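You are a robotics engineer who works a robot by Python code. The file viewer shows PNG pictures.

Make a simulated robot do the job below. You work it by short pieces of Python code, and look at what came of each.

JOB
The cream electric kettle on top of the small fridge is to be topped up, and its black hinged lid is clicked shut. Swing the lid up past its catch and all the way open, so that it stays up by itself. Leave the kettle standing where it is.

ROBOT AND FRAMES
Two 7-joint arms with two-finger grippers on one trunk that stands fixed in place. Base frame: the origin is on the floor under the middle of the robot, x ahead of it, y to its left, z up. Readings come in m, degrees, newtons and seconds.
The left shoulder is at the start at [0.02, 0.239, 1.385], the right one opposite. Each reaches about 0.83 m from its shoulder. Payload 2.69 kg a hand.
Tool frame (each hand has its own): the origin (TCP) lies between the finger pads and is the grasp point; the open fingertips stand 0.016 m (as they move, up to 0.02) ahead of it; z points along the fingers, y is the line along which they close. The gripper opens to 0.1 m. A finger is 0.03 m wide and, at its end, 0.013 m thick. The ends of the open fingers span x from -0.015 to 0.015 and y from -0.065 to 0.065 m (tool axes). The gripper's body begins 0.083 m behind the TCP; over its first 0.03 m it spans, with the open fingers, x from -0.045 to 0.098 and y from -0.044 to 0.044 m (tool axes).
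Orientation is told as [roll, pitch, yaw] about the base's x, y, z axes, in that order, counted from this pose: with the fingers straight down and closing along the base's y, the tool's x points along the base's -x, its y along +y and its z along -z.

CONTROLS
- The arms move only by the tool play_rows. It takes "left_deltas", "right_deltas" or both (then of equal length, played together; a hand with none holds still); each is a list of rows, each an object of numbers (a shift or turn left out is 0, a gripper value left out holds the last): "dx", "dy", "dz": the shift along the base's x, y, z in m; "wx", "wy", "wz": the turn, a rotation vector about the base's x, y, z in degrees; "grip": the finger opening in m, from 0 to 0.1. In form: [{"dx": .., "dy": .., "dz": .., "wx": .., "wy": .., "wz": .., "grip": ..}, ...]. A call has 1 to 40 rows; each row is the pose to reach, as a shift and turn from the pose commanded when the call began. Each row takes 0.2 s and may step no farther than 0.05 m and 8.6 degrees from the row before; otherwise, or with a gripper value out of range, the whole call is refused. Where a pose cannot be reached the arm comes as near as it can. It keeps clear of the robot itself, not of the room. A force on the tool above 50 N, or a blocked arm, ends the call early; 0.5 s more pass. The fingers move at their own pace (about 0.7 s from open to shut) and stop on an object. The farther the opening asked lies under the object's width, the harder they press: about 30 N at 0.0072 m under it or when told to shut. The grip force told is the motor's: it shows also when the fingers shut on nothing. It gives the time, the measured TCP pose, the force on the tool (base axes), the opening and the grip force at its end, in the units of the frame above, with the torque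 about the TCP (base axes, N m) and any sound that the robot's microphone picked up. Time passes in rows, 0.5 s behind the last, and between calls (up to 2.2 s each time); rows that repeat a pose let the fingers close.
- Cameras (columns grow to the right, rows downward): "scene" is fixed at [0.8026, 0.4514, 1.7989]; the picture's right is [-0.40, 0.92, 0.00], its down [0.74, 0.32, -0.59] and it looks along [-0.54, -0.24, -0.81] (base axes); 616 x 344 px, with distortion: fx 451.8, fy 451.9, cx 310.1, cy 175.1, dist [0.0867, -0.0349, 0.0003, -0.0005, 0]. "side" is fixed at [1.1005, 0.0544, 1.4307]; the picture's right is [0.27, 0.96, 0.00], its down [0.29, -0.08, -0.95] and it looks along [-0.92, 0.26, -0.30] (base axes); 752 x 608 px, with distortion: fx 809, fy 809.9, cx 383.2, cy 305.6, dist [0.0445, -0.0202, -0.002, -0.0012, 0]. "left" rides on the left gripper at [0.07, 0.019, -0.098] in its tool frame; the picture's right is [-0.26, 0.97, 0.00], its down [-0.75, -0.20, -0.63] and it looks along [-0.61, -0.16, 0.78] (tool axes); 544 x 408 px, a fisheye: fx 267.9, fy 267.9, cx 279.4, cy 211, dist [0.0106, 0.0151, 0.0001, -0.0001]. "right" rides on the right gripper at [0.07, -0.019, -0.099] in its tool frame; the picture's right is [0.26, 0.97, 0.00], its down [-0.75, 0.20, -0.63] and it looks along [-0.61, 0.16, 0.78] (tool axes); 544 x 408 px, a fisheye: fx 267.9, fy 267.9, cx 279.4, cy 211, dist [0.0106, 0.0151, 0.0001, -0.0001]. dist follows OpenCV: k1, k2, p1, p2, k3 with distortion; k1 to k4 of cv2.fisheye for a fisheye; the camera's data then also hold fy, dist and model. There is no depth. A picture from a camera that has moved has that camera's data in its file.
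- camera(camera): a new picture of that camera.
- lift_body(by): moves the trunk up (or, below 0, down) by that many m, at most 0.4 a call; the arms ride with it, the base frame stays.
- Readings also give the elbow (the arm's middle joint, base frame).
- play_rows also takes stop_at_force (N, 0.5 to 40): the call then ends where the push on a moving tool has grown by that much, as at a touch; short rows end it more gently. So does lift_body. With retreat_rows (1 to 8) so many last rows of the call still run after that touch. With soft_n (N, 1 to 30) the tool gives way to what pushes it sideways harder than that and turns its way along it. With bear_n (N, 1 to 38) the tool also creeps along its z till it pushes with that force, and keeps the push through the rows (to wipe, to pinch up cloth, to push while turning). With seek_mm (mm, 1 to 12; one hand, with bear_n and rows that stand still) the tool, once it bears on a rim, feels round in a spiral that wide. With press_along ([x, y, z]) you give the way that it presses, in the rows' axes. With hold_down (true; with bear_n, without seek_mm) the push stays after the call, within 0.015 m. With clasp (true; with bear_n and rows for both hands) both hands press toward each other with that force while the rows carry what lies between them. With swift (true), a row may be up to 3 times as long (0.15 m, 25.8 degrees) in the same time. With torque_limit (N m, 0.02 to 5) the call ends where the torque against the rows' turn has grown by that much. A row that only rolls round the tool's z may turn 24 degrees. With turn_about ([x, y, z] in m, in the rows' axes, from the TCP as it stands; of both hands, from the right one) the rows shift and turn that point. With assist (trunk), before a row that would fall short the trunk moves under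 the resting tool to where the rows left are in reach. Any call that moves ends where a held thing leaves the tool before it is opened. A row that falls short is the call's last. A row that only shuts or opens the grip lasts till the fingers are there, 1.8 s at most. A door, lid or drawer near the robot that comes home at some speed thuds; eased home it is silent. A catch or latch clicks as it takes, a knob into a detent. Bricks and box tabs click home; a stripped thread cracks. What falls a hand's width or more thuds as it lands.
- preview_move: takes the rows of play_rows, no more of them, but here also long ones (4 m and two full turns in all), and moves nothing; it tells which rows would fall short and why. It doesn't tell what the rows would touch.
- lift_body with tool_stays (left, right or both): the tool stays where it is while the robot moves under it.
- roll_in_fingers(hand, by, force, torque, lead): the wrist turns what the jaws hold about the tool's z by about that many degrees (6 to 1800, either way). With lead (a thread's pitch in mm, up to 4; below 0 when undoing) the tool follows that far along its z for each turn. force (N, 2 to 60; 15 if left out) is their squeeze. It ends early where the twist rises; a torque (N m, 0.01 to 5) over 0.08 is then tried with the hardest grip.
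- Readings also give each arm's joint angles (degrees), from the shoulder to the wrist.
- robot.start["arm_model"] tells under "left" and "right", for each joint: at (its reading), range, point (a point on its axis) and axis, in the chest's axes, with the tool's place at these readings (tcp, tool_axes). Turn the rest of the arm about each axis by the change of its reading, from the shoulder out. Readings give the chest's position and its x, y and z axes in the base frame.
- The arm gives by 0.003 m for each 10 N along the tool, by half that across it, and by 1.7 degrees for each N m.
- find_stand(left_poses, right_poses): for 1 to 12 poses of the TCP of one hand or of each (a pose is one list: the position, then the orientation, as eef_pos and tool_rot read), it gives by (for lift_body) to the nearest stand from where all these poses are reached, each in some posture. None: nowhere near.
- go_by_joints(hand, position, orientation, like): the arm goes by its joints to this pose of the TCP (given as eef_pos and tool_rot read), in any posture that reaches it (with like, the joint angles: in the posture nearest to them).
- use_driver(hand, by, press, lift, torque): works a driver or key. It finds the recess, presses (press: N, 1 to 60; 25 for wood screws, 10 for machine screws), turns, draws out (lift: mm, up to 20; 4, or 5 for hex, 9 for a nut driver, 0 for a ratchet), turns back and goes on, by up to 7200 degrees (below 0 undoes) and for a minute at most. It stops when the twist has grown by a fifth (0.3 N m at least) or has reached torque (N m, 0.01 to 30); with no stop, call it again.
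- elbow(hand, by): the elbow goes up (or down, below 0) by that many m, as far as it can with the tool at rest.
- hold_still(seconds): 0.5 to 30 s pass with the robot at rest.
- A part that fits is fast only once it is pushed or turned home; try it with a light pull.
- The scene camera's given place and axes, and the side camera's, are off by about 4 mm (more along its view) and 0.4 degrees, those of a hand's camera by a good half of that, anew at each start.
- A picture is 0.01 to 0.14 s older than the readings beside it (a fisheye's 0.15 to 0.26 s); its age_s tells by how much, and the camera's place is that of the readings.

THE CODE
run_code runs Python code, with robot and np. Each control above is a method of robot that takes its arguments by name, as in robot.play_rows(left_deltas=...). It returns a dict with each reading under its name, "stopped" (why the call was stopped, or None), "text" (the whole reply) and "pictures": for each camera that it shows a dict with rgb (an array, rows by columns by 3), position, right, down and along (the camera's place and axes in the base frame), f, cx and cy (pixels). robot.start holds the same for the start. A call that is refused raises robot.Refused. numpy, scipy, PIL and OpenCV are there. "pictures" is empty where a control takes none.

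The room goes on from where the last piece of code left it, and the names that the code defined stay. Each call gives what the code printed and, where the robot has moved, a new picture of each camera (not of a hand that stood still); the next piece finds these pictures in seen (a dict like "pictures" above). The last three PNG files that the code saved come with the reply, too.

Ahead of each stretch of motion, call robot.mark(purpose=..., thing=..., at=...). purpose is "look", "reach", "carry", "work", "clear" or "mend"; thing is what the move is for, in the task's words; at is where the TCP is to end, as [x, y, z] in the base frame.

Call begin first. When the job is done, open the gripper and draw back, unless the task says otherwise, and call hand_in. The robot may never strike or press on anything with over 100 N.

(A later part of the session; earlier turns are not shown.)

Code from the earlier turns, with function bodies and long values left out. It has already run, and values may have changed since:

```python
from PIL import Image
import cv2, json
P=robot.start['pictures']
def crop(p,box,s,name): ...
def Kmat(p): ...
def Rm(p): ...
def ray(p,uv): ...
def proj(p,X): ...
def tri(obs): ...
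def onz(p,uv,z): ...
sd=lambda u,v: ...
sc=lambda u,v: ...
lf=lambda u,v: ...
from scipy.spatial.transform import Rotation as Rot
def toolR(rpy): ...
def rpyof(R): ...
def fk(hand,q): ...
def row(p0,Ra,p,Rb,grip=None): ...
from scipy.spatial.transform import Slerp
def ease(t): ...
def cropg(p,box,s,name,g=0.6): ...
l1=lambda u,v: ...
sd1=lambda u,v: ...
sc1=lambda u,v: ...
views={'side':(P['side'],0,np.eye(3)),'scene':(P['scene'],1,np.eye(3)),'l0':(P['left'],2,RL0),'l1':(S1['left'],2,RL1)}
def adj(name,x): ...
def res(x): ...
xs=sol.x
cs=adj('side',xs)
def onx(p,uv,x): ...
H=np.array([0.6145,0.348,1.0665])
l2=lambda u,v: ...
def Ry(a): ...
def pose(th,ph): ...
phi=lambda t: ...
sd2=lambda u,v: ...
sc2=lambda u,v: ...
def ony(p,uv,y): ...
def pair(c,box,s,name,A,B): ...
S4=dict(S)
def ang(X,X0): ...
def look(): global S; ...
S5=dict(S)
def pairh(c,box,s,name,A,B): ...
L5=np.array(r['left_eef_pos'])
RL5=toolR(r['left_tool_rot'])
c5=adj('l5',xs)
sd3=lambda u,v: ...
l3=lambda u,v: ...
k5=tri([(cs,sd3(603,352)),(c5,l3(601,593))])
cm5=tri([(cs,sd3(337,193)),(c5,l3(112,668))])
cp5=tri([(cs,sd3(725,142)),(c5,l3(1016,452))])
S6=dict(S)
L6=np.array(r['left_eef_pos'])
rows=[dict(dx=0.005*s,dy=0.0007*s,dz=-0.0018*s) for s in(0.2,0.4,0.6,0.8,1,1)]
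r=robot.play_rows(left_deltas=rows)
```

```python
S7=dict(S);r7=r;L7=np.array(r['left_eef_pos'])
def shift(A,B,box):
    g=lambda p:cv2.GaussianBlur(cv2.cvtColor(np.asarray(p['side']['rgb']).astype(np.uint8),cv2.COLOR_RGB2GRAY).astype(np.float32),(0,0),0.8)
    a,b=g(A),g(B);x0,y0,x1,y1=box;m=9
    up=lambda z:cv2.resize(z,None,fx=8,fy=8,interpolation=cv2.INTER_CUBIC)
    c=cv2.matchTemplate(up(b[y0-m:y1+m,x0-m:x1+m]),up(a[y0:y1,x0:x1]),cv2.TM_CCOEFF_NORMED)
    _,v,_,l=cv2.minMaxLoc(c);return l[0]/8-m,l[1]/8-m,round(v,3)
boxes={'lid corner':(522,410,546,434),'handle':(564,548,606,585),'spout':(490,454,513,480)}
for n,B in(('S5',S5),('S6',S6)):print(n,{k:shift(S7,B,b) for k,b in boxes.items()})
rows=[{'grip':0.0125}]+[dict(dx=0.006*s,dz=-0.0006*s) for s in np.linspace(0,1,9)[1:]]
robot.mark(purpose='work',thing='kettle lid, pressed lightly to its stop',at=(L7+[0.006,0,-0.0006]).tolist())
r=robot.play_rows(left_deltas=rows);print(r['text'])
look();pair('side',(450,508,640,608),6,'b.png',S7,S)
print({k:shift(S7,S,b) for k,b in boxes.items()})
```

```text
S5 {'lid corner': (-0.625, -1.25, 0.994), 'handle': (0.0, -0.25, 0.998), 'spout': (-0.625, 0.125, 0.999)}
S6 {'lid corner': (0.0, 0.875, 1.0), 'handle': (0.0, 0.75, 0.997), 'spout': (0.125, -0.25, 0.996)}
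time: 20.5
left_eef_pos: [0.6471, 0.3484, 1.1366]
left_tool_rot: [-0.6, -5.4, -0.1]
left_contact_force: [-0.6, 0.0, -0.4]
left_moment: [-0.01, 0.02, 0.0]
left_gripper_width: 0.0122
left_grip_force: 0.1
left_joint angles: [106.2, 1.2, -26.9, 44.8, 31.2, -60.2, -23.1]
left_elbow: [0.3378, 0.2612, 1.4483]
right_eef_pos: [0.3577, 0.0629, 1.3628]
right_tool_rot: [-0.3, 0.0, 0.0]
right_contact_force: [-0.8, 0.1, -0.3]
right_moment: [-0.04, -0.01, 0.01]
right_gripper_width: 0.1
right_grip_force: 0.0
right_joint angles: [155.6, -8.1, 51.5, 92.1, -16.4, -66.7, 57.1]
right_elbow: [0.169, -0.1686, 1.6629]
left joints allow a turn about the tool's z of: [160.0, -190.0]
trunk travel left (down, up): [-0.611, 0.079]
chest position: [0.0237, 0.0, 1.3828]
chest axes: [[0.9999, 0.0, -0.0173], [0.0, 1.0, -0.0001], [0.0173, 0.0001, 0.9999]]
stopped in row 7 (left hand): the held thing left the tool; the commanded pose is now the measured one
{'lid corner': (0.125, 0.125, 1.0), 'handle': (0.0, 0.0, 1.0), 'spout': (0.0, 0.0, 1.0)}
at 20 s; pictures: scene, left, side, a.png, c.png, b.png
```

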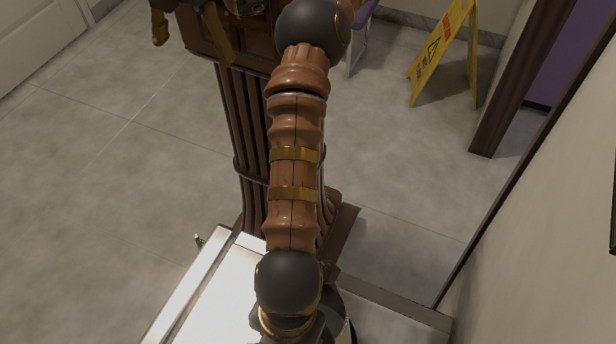

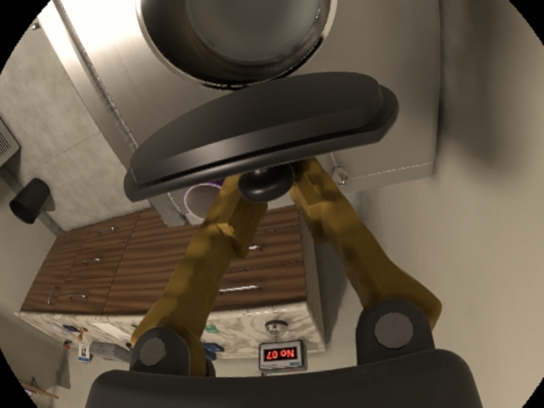

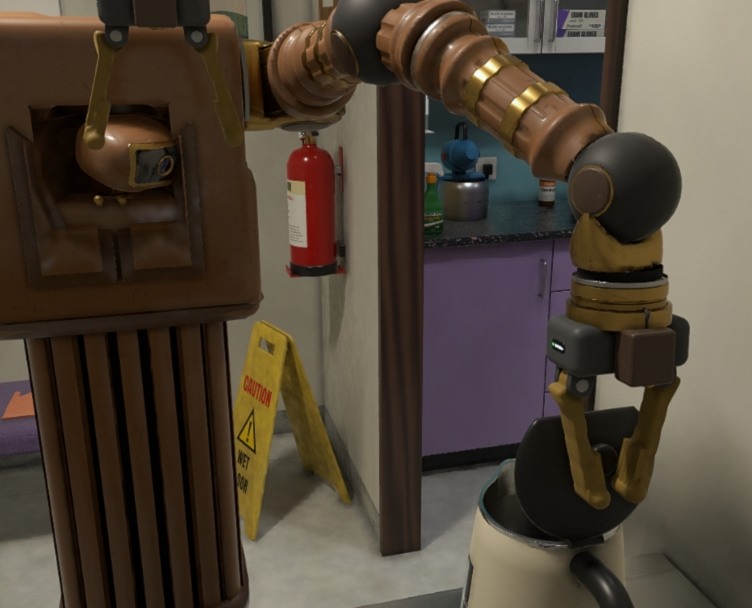

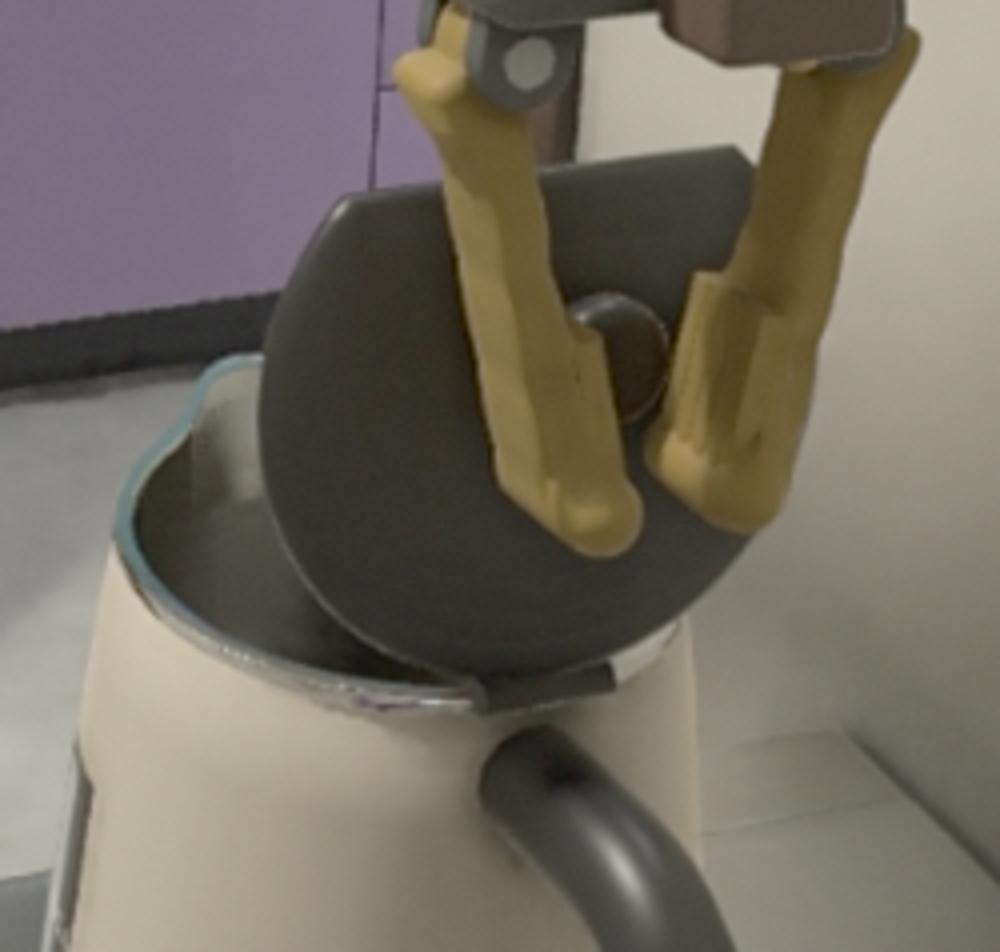

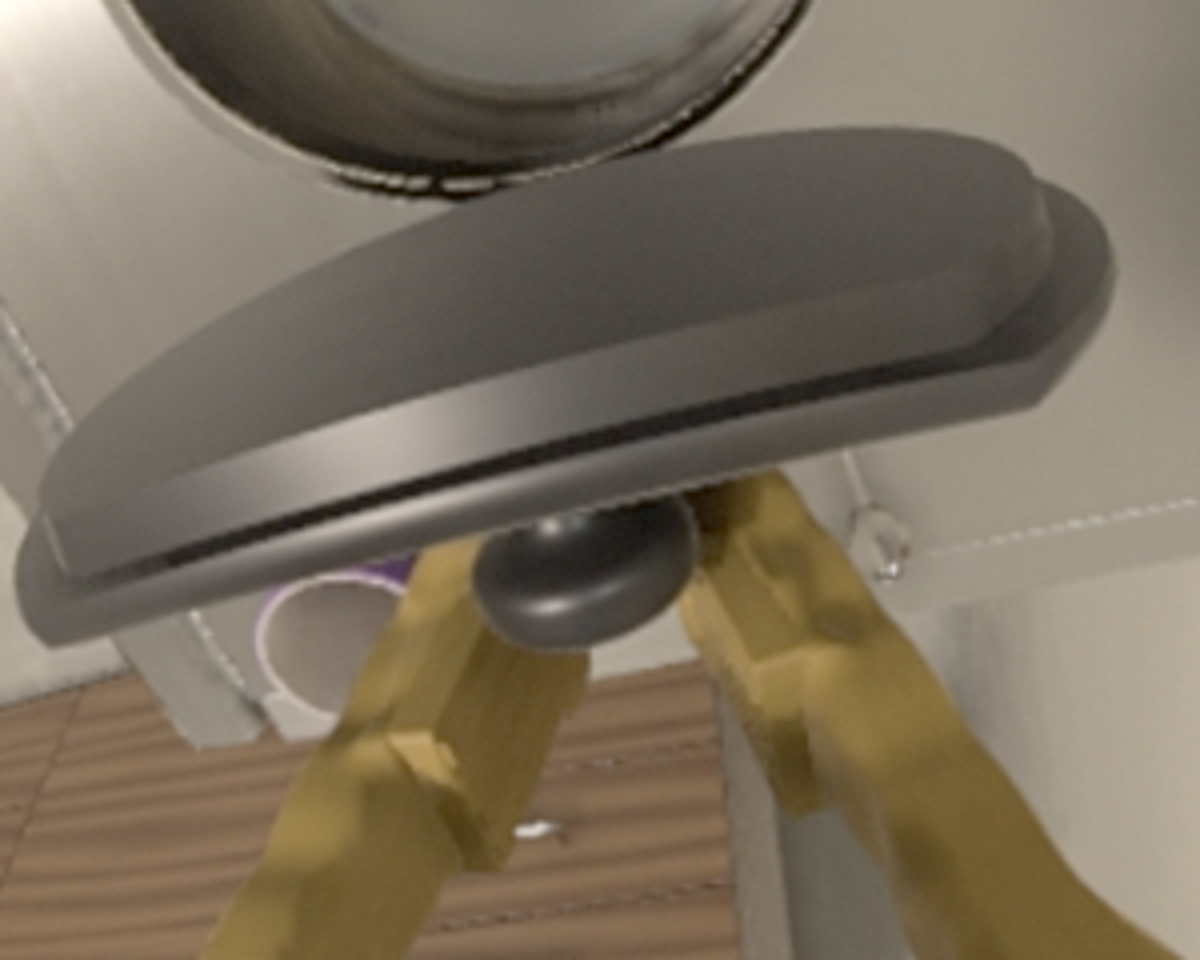

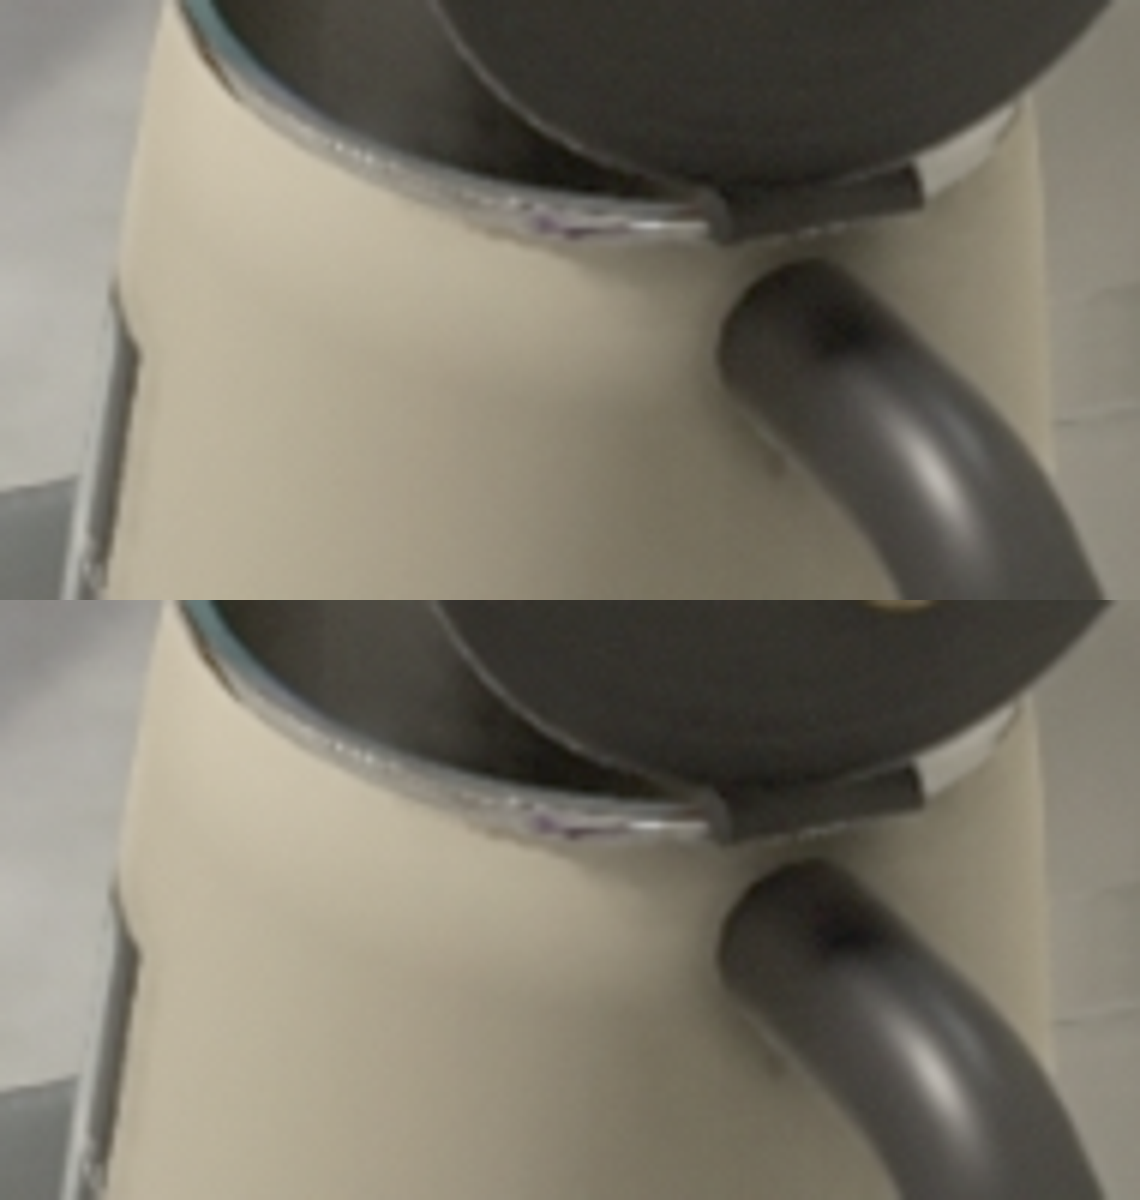

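```python
S8=dict(S);L8=np.array(r['left_eef_pos']);RL8=toolR(r['left_tool_rot'])
views['l8']=(S['left'],2,RL8);c8=adj('l8',xs)
cm8=tri([(cs,sd3(341,197)),(c8,l3(50,644))]);cp8=tri([(cs,sd3(734,148)),(c8,l3(1036,403))]);print(cm8,cp8)
H2=H+[0.007,0,0];a=(cm8[0]+cp8[0])/2-H2;print('angle',np.degrees(np.arctan2(a[2],-a[0])))
from scipy.interpolate import CubicSpline
W=np.array([[L8[0],L8[2],-5.4],[0.648,1.168,-7],[0.642,1.198,-12],[0.619,1.211,-18],[0.590,1.206,-24],[0.572,1.187,-28],[0.569,1.163,-30]])
sp=CubicSpline(np.linspace(0,1,len(W)),W)
rows=[dict(dx=0.0005,dz=0.001,grip=0.035),dict(dx=0.001,dz=0.003)]
N=11
for i in range(1,N+1):
    x,z,ph=sp(0.03+0.97*ease(i/N));rows.append(row(L8,RL8,[x,0.347,z],toolR([0,ph,0])))
pv=robot.preview_move(left_deltas=rows);print(pv['text'])
if 'every row' in pv['text']:
    robot.mark(purpose='reach',thing='underside of the kettle lid',at=[0.569,0.347,1.163])
    r=robot.play_rows(left_deltas=rows);print(r['text'])
    look();print({k:shift(S7,S,b) for k,b in boxes.items()})
```

```text
(array([0.6087, 0.3056, 1.1691]), [0.0005, 0.0005]) (array([0.609 , 0.3855, 1.1693]), [0.0006, 0.0006])
angle 82.98883034456244
every row is in reach
time: 23.5
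left_eef_pos: [0.5699, 0.3451, 1.1648]
left_tool_rot: [0.3, -30.7, 0.0]
left_contact_force: [0.0, 0.1, -1.2]
left_moment: [-0.04, 0.02, -0.01]
left_gripper_width: 0.035
left_grip_force: 0.0
left_joint angles: [135.4, 15.9, -4.8, 102.1, 36.7, -1.2, -53.3]
left_elbow: [0.2544, 0.3277, 1.5837]
right_eef_pos: [0.3565, 0.0611, 1.3622]
right_tool_rot: [-0.3, 0.0, 0.0]
right_contact_force: [-0.3, 0.6, 0.0]
right_moment: [-0.01, -0.01, -0.01]
right_gripper_width: 0.1
right_grip_force: 0.0
right_joint angles: [155.7, -8.0, 51.4, 92.5, -16.4, -66.5, 57.1]
right_elbow: [0.1665, -0.1731, 1.6644]
left joints allow a turn about the tool's z of: [220.0, -260.0]
trunk travel left (down, up): [-0.611, 0.079]
chest position: [0.0236, 0.0001, 1.3828]
chest axes: [[0.9999, 0.0, -0.0172], [0.0, 1.0, -0.0001], [0.0172, 0.0001, 0.9999]]
{'lid corner': (-3.625, 6.125, 0.762), 'handle': (0.125, 0.0, 0.998), 'spout': (0.125, -0.25, 0.995)}
at 23 s; pictures: scene, left, side, a.png, b.png, c.png
```

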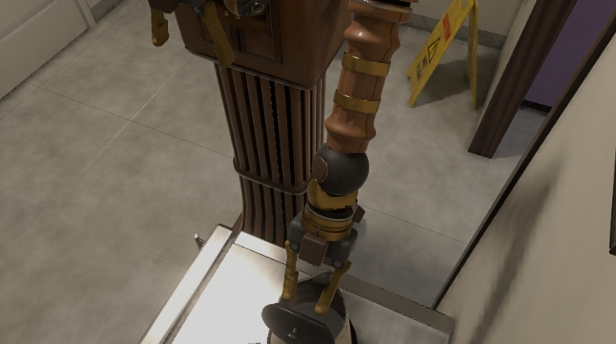

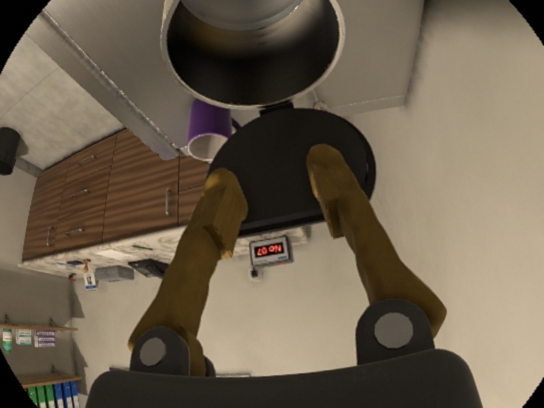

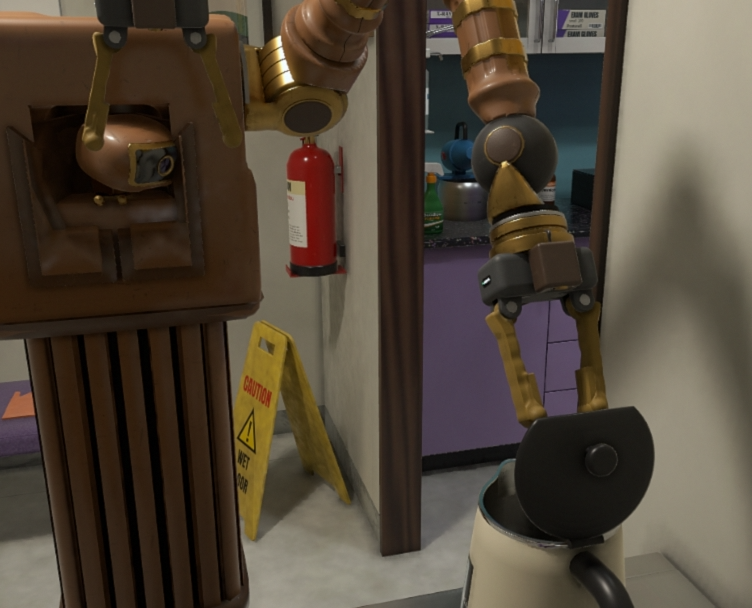

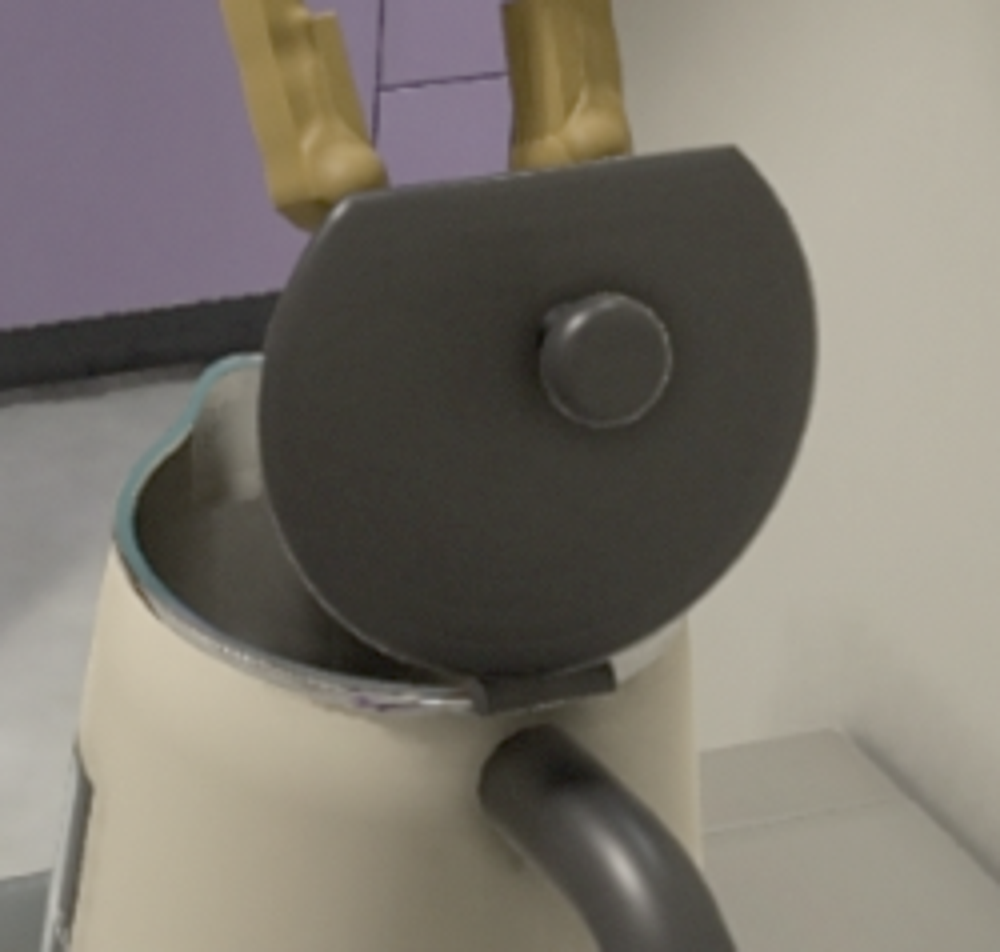

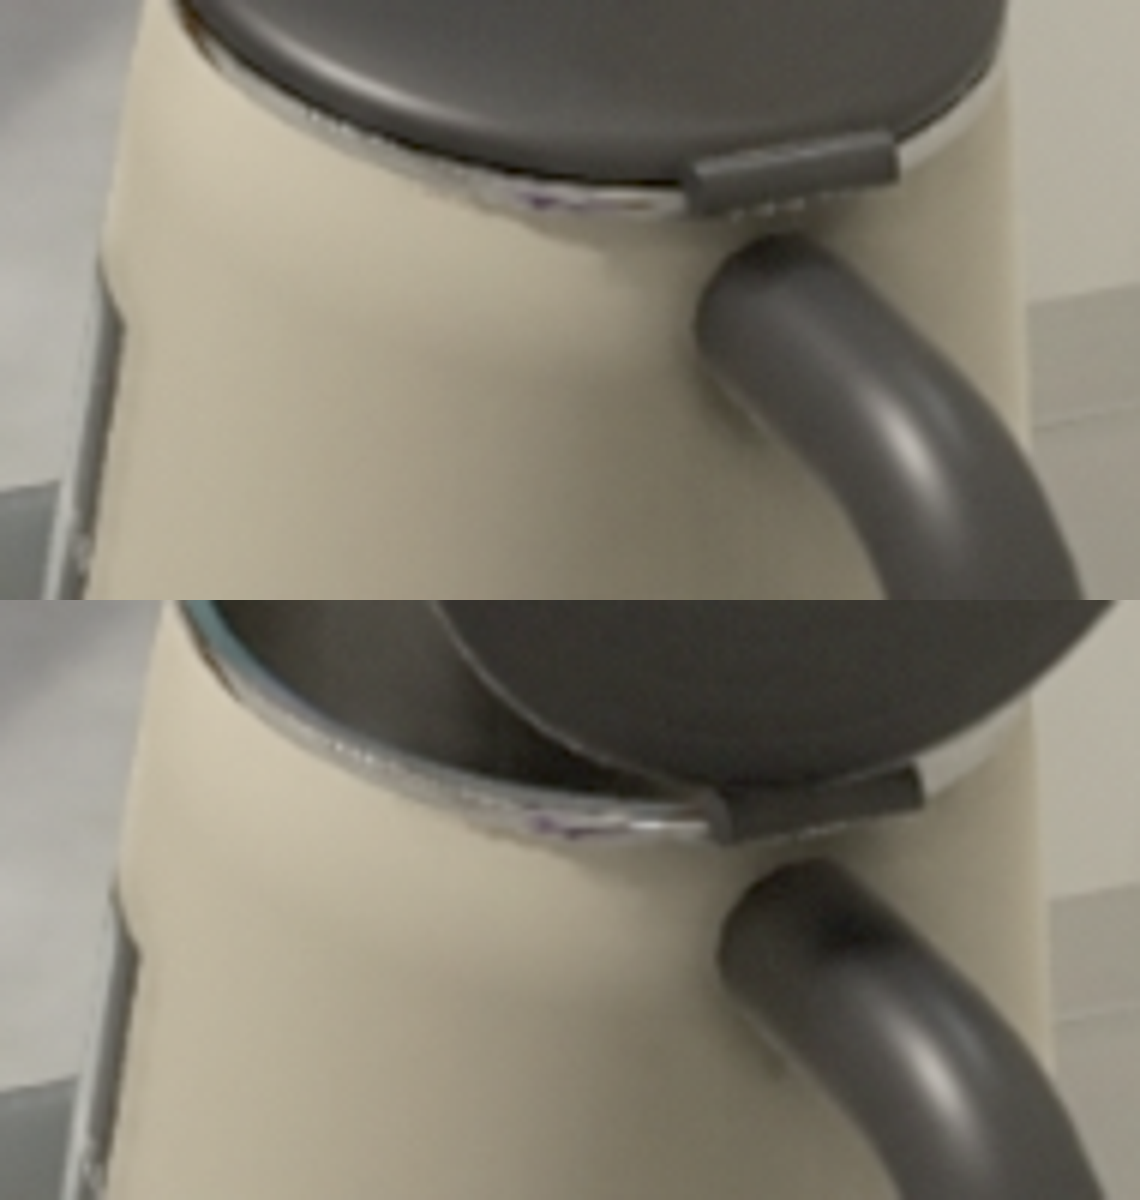

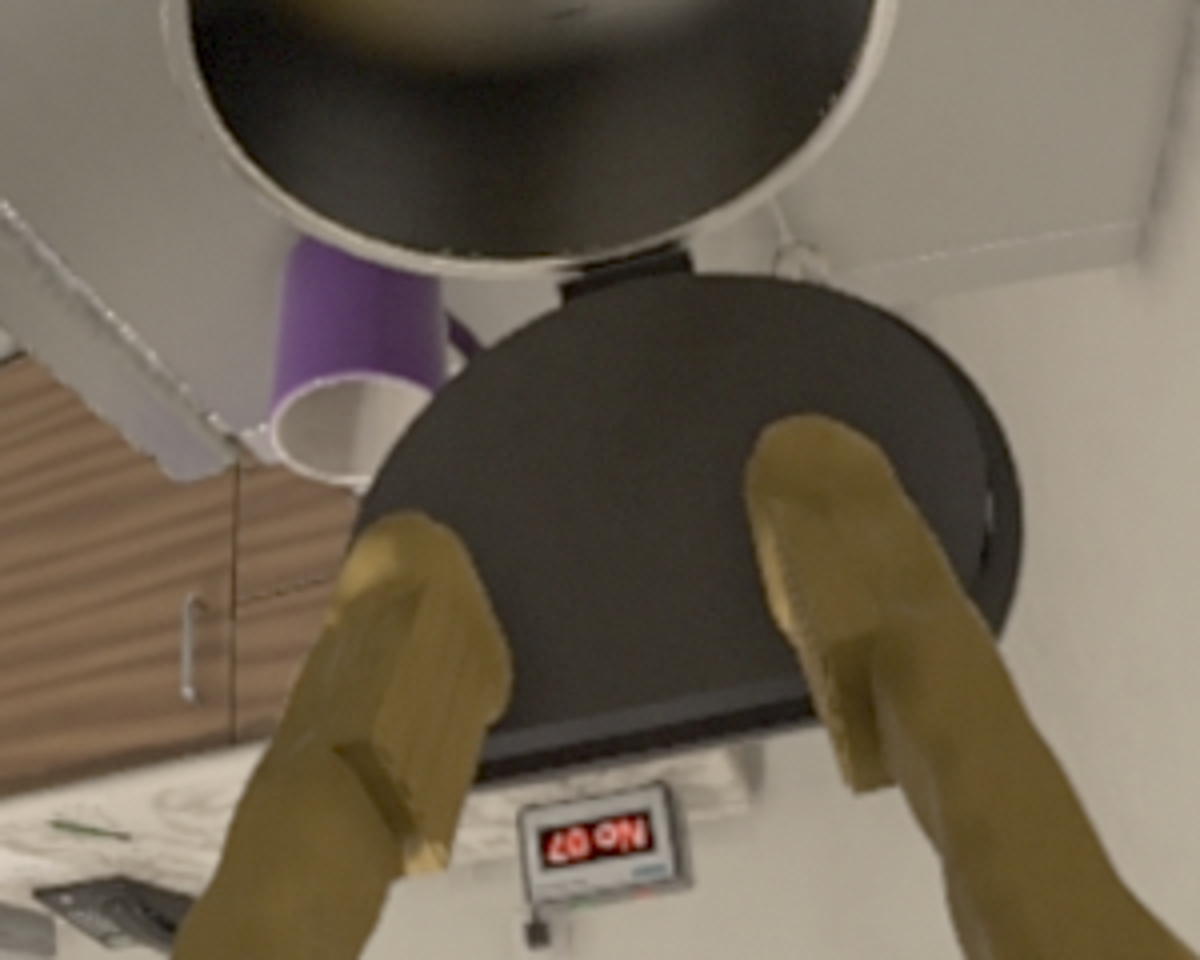

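```python
S9=dict(S);L9=np.array(r['left_eef_pos'])
boxes={'knob':(582,440,622,480),'lid corner':(626,404,656,440),'handle':(564,548,606,585),'spout':(490,454,513,480)}
rows=[dict(dx=a,dz=-0.1*a) for a in(0.002,0.004,0.006,0.0075,0.009,0.0105,0.012,0.0135,0.015)]
robot.mark(purpose='work',thing='kettle lid, pressed lightly to its stop',at=(L9+[0.012,0,-0.001]).tolist())
r=robot.play_rows(left_deltas=rows,stop_at_force=2.0);print(r['text'])
look();print({k:shift(S9,S,b) for k,b in boxes.items()});cropg(S['scene'],(245,244,375,344),8,'b.png')
```

```text
time: 25.8
left_eef_pos: [0.5787, 0.3446, 1.1627]
left_tool_rot: [0.3, -30.7, 0.0]
left_contact_force: [-0.2, -0.1, -0.2]
left_moment: [-0.07, 0.0, 0.03]
left_gripper_width: 0.035
left_grip_force: 0.4
left_joint angles: [134.0, 14.7, -5.2, 99.5, 37.0, -2.9, -52.4]
left_elbow: [0.2652, 0.3217, 1.5767]
right_eef_pos: [0.3566, 0.0616, 1.3616]
right_tool_rot: [-0.3, 0.0, 0.0]
right_contact_force: [0.2, -0.3, -0.3]
right_moment: [0.01, 0.02, 0.01]
right_gripper_width: 0.1
right_grip_force: 0.0
right_joint angles: [155.7, -7.9, 51.4, 92.7, -16.5, -66.3, 57.1]
right_elbow: [0.1665, -0.1731, 1.6644]
left joints allow a turn about the tool's z of: [220.0, -250.0]
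trunk travel left (down, up): [-0.611, 0.079]
chest position: [0.0235, 0.0001, 1.3828]
chest axes: [[0.9999, 0.0, -0.0171], [0.0, 1.0, -0.0002], [0.0171, 0.0002, 0.9999]]
stopped in row 9 (left hand): the force on the tool changed by as much as was asked; the commanded pose now lies on the row's line, as far along as the tool got
{'knob': (-0.125, 0.125, 0.996), 'lid corner': (0.0, 0.125, 1.0), 'handle': (-0.125, 0.125, 0.999), 'spout': (0.0, 0.0, 0.999)}
at 26 s; pictures: scene, left, side, a.png, c.png, b.png
```

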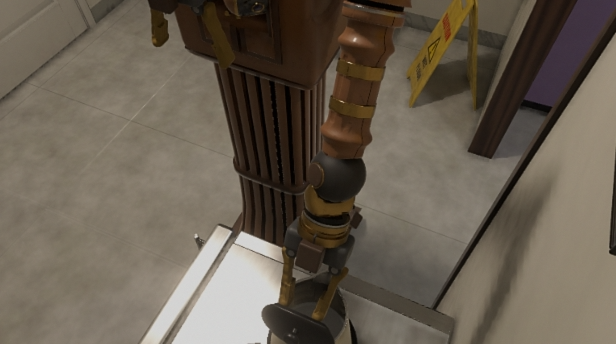

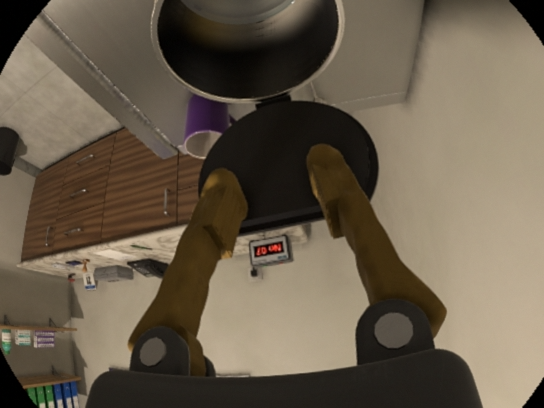

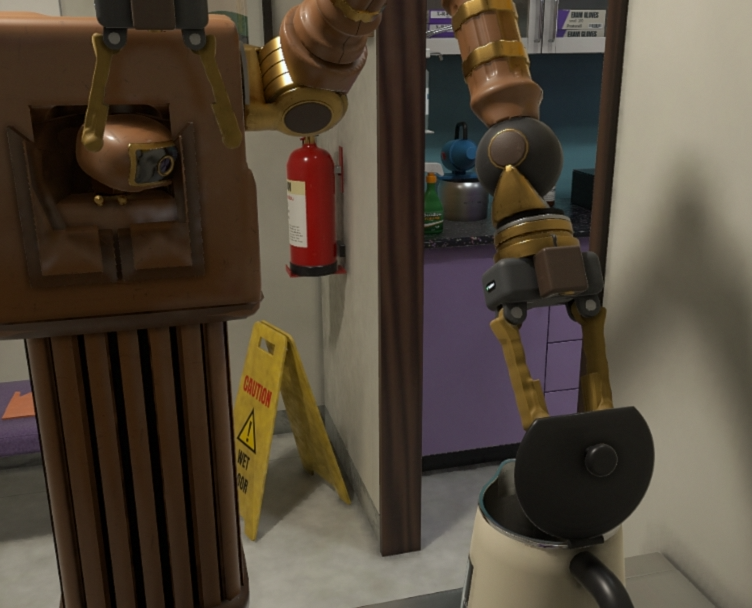

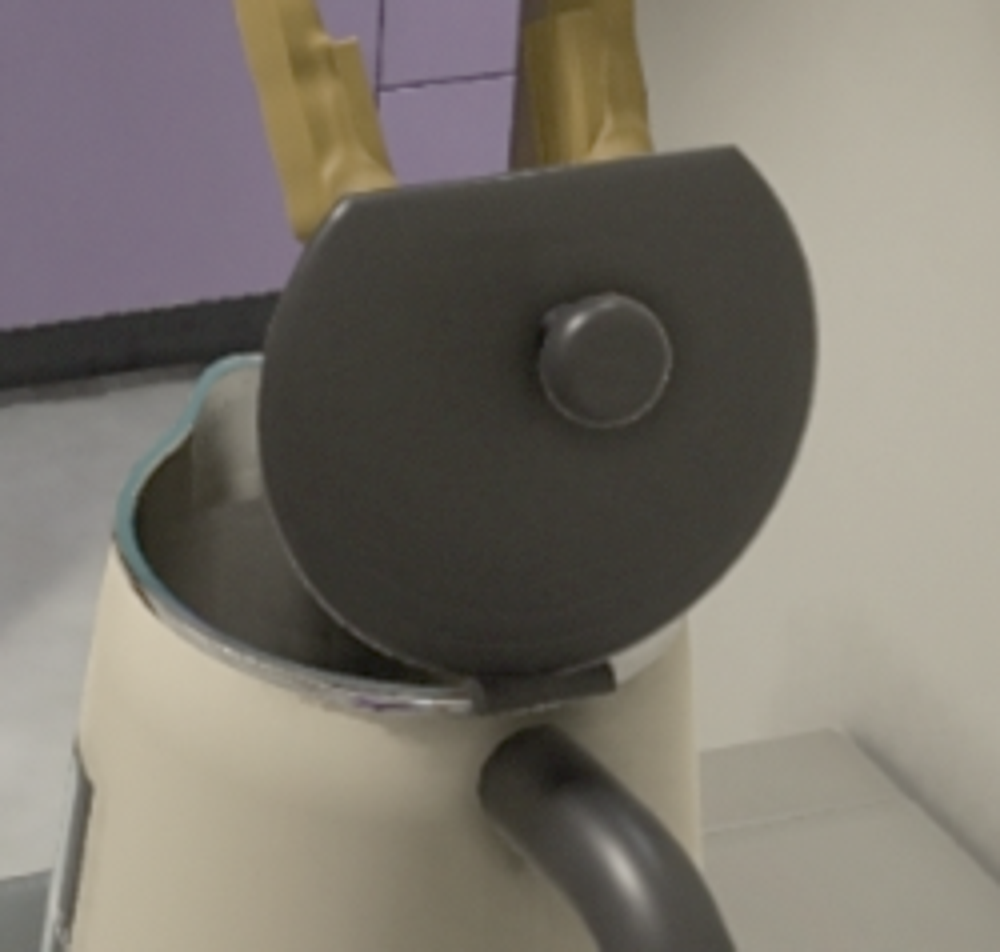

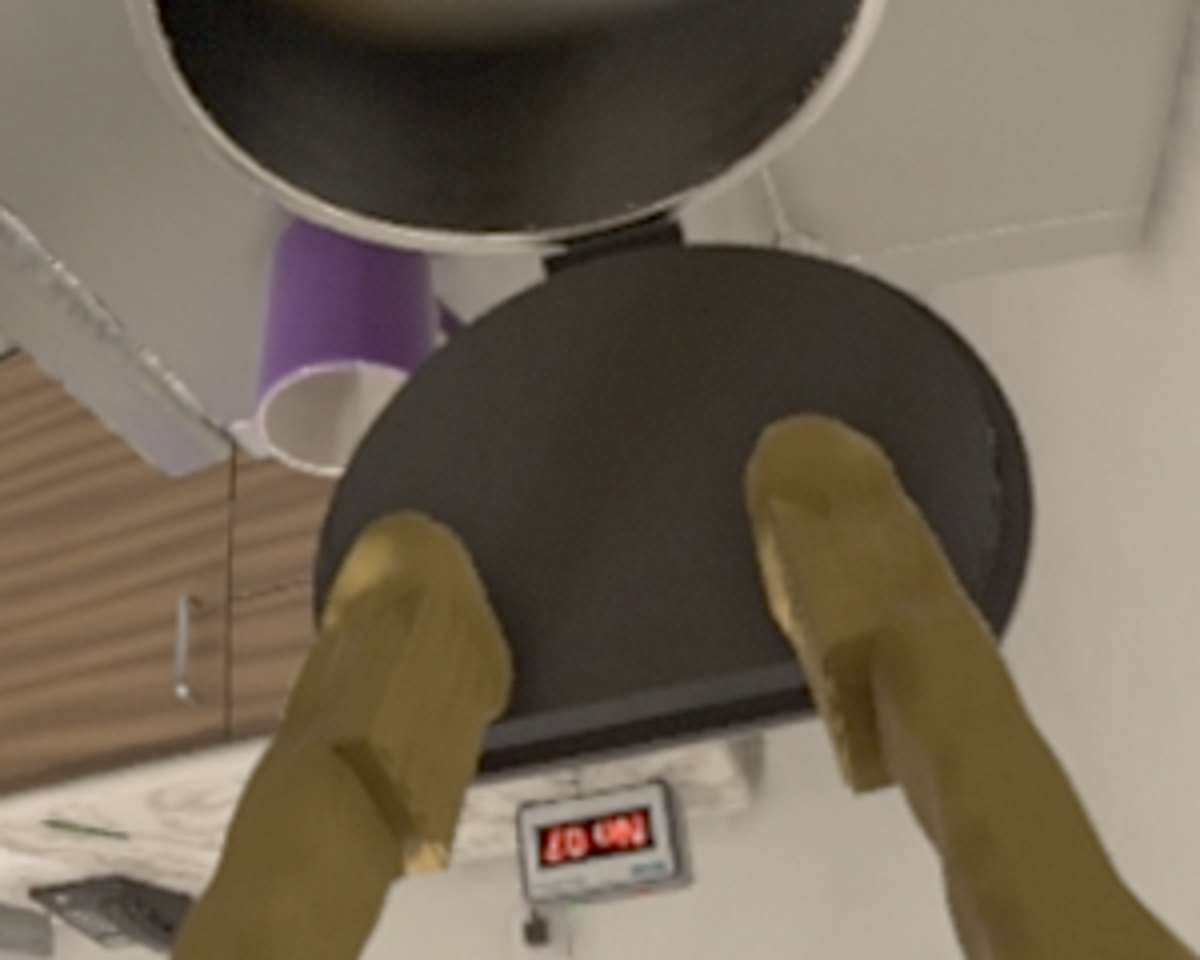

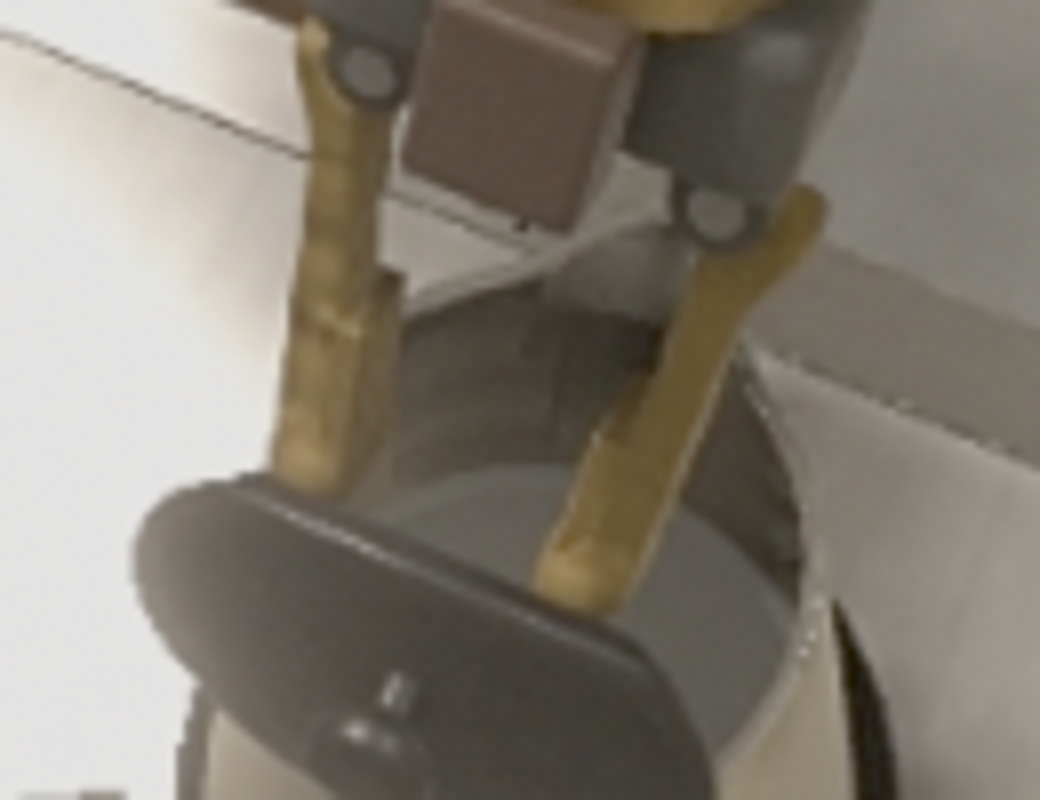

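```python
La=np.array(r['left_eef_pos']);Ra=toolR(r['left_tool_rot'])
end=np.array([0.45,0.35,1.28]);sl=Slerp([0,1],Rot.from_matrix([Ra,toolR([0,-20,0])]))
N=8
rows=[row(La,Ra,La+(end-La)*ease(i/N),sl(ease(i/N)).as_matrix(),None if i<2 else 0.1) for i in range(1,N+1)]
pv=robot.preview_move(left_deltas=rows);print(pv['text'])
if 'every row' in pv['text']:
    robot.mark(purpose='clear',thing='kettle lid',at=end.tolist())
    r=robot.play_rows(left_deltas=rows);print(r['text'])
    look();print({k:shift(S9,S,b) for k,b in boxes.items()})
    S['right']=robot.camera(camera='right')['pictures']['right']
    pairh('scene',(235,250,375,344),6,'b.png',P,S);pairh('right',(260,120,425,260),5,'c.png',P,S)
    print('from start',{k:shift(P,S,b) for k,b in {'handle':(562,545,602,585),'gauge':(455,545,478,595)}.items()})
    for X in([0.635,0.348,1.045],[0.555,0.28,1.0]):print(proj(cs,np.array(X)+[0.007,0,0])-proj(cs,X))
```

```text
every row is in reach
time: 28.1
left_eef_pos: [0.4523, 0.3504, 1.2796]
left_tool_rot: [-0.2, -20.4, -0.1]
left_contact_force: [-0.9, 0.4, 0.6]
left_moment: [0.0, 0.0, 0.01]
left_gripper_width: 0.0999
left_grip_force: 0.0
left_joint angles: [160.3, 1.2, -20.9, 119.0, 32.0, -25.0, -46.4]
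left_elbow: [0.1535, 0.2561, 1.677]
right_eef_pos: [0.3568, 0.0615, 1.3616]
right_tool_rot: [-0.3, 0.0, 0.0]
right_contact_force: [-0.3, 0.5, -0.1]
right_moment: [-0.01, 0.03, 0.02]
right_gripper_width: 0.1
right_grip_force: 0.1
right_joint angles: [155.6, -7.9, 51.4, 92.7, -16.4, -66.3, 57.1]
right_elbow: [0.1665, -0.1731, 1.6644]
left joints allow a turn about the tool's z of: [210.0, -120.0]
trunk travel left (down, up): [-0.611, 0.079]
chest position: [0.0236, 0.0, 1.3827]
chest axes: [[0.9999, 0.0, -0.0172], [0.0, 1.0, -0.0001], [0.0172, 0.0001, 0.9999]]
{'knob': (0.0, 0.0, 0.997), 'lid corner': (0.125, 0.25, 0.999), 'handle': (0.0, 0.0, 0.999), 'spout': (0.0, 0.0, 0.999)}
from start {'handle': (4.875, 5.5, 0.931), 'gauge': (2.625, 2.75, 0.964)}
[[4.7111 5.6006]]
[[3.0348 5.0284]]
at 28 s; pictures: scene, left, side, a.png, b.png, c.png
```

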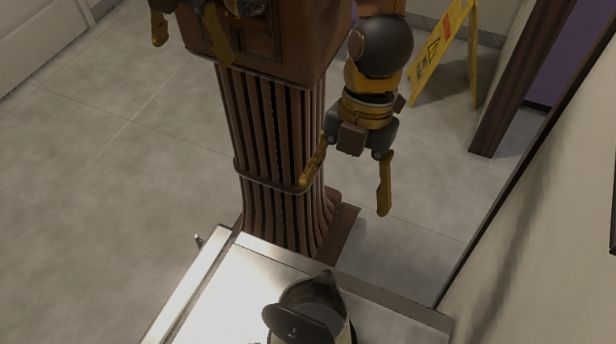

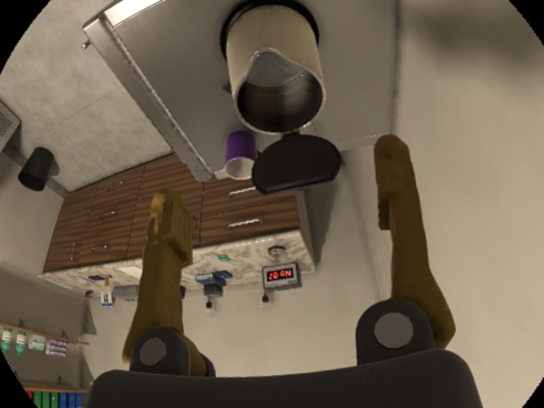

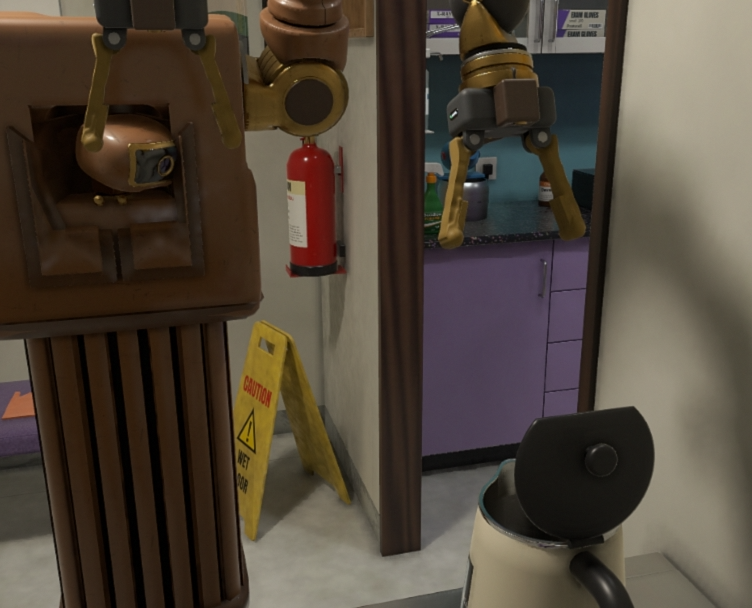

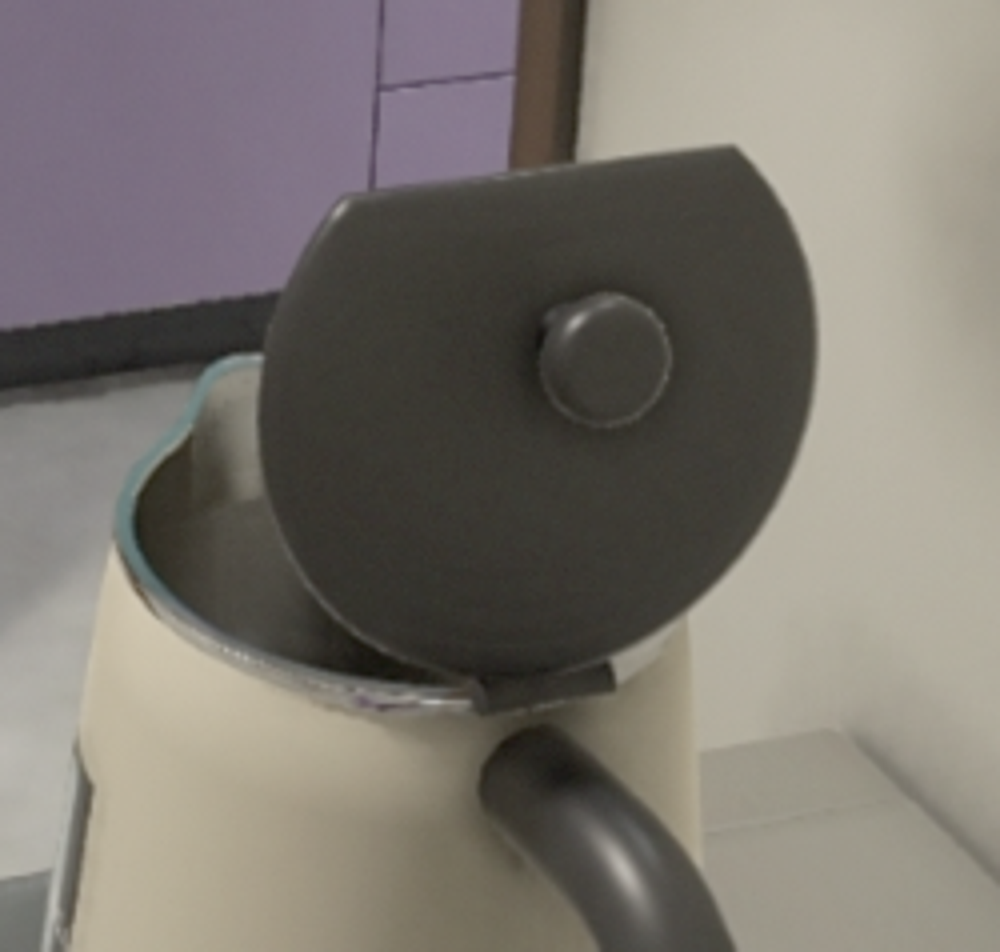

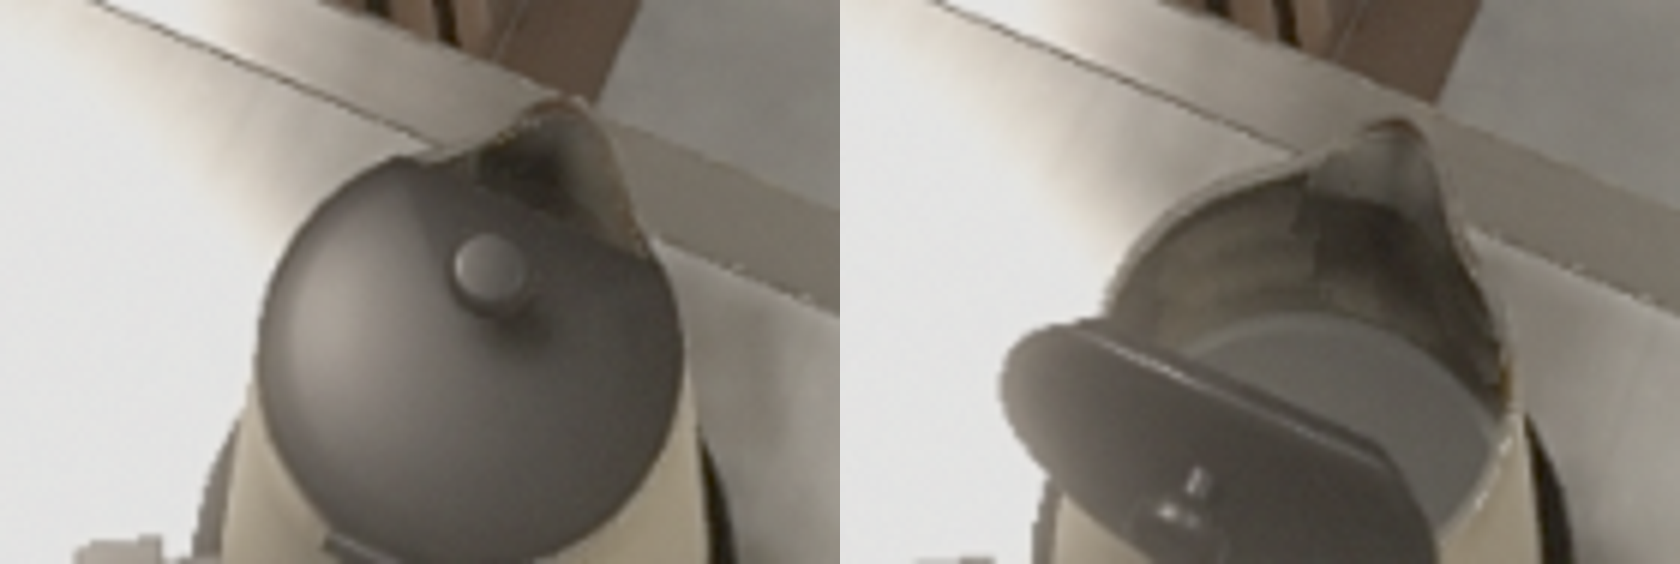

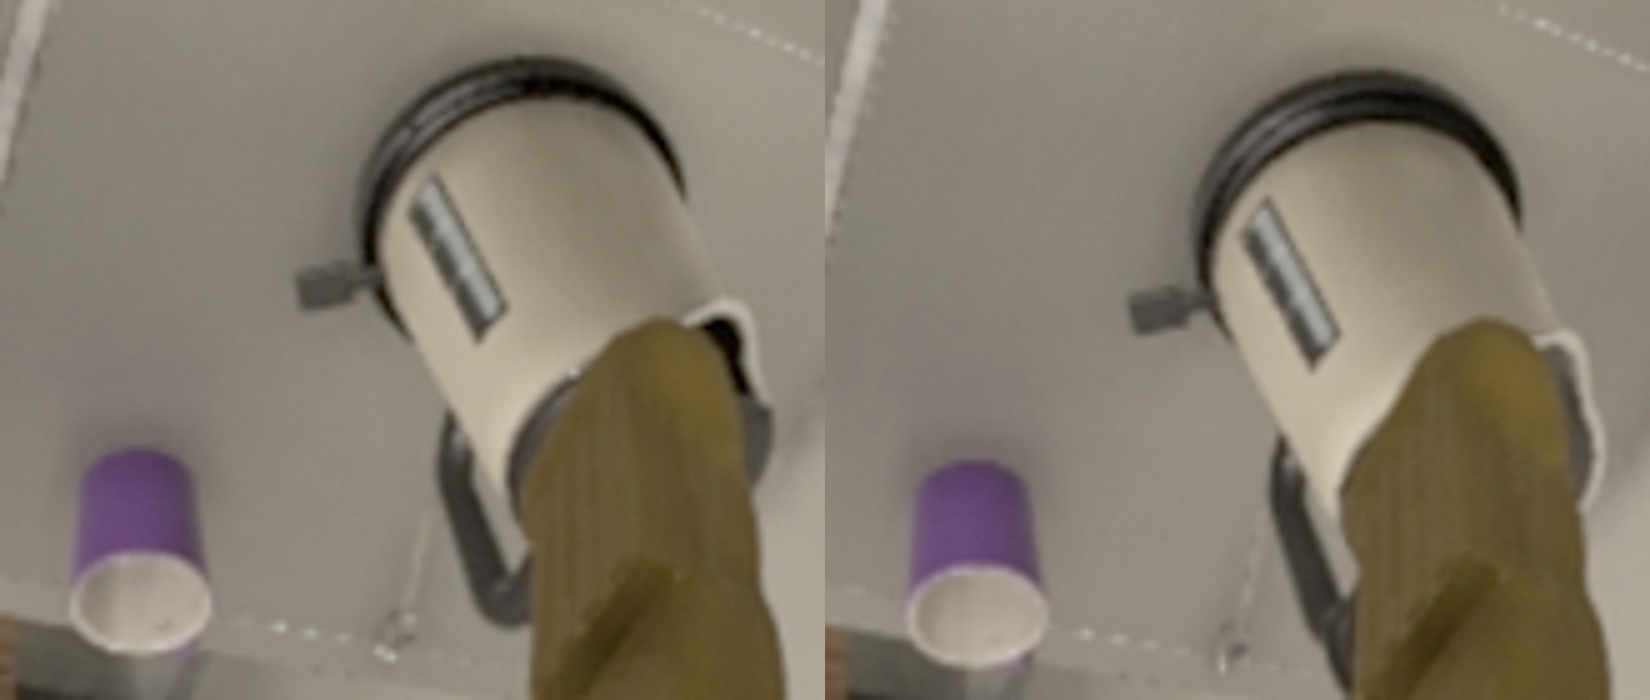

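Request:
hand_in()

```text
Handed in.
```

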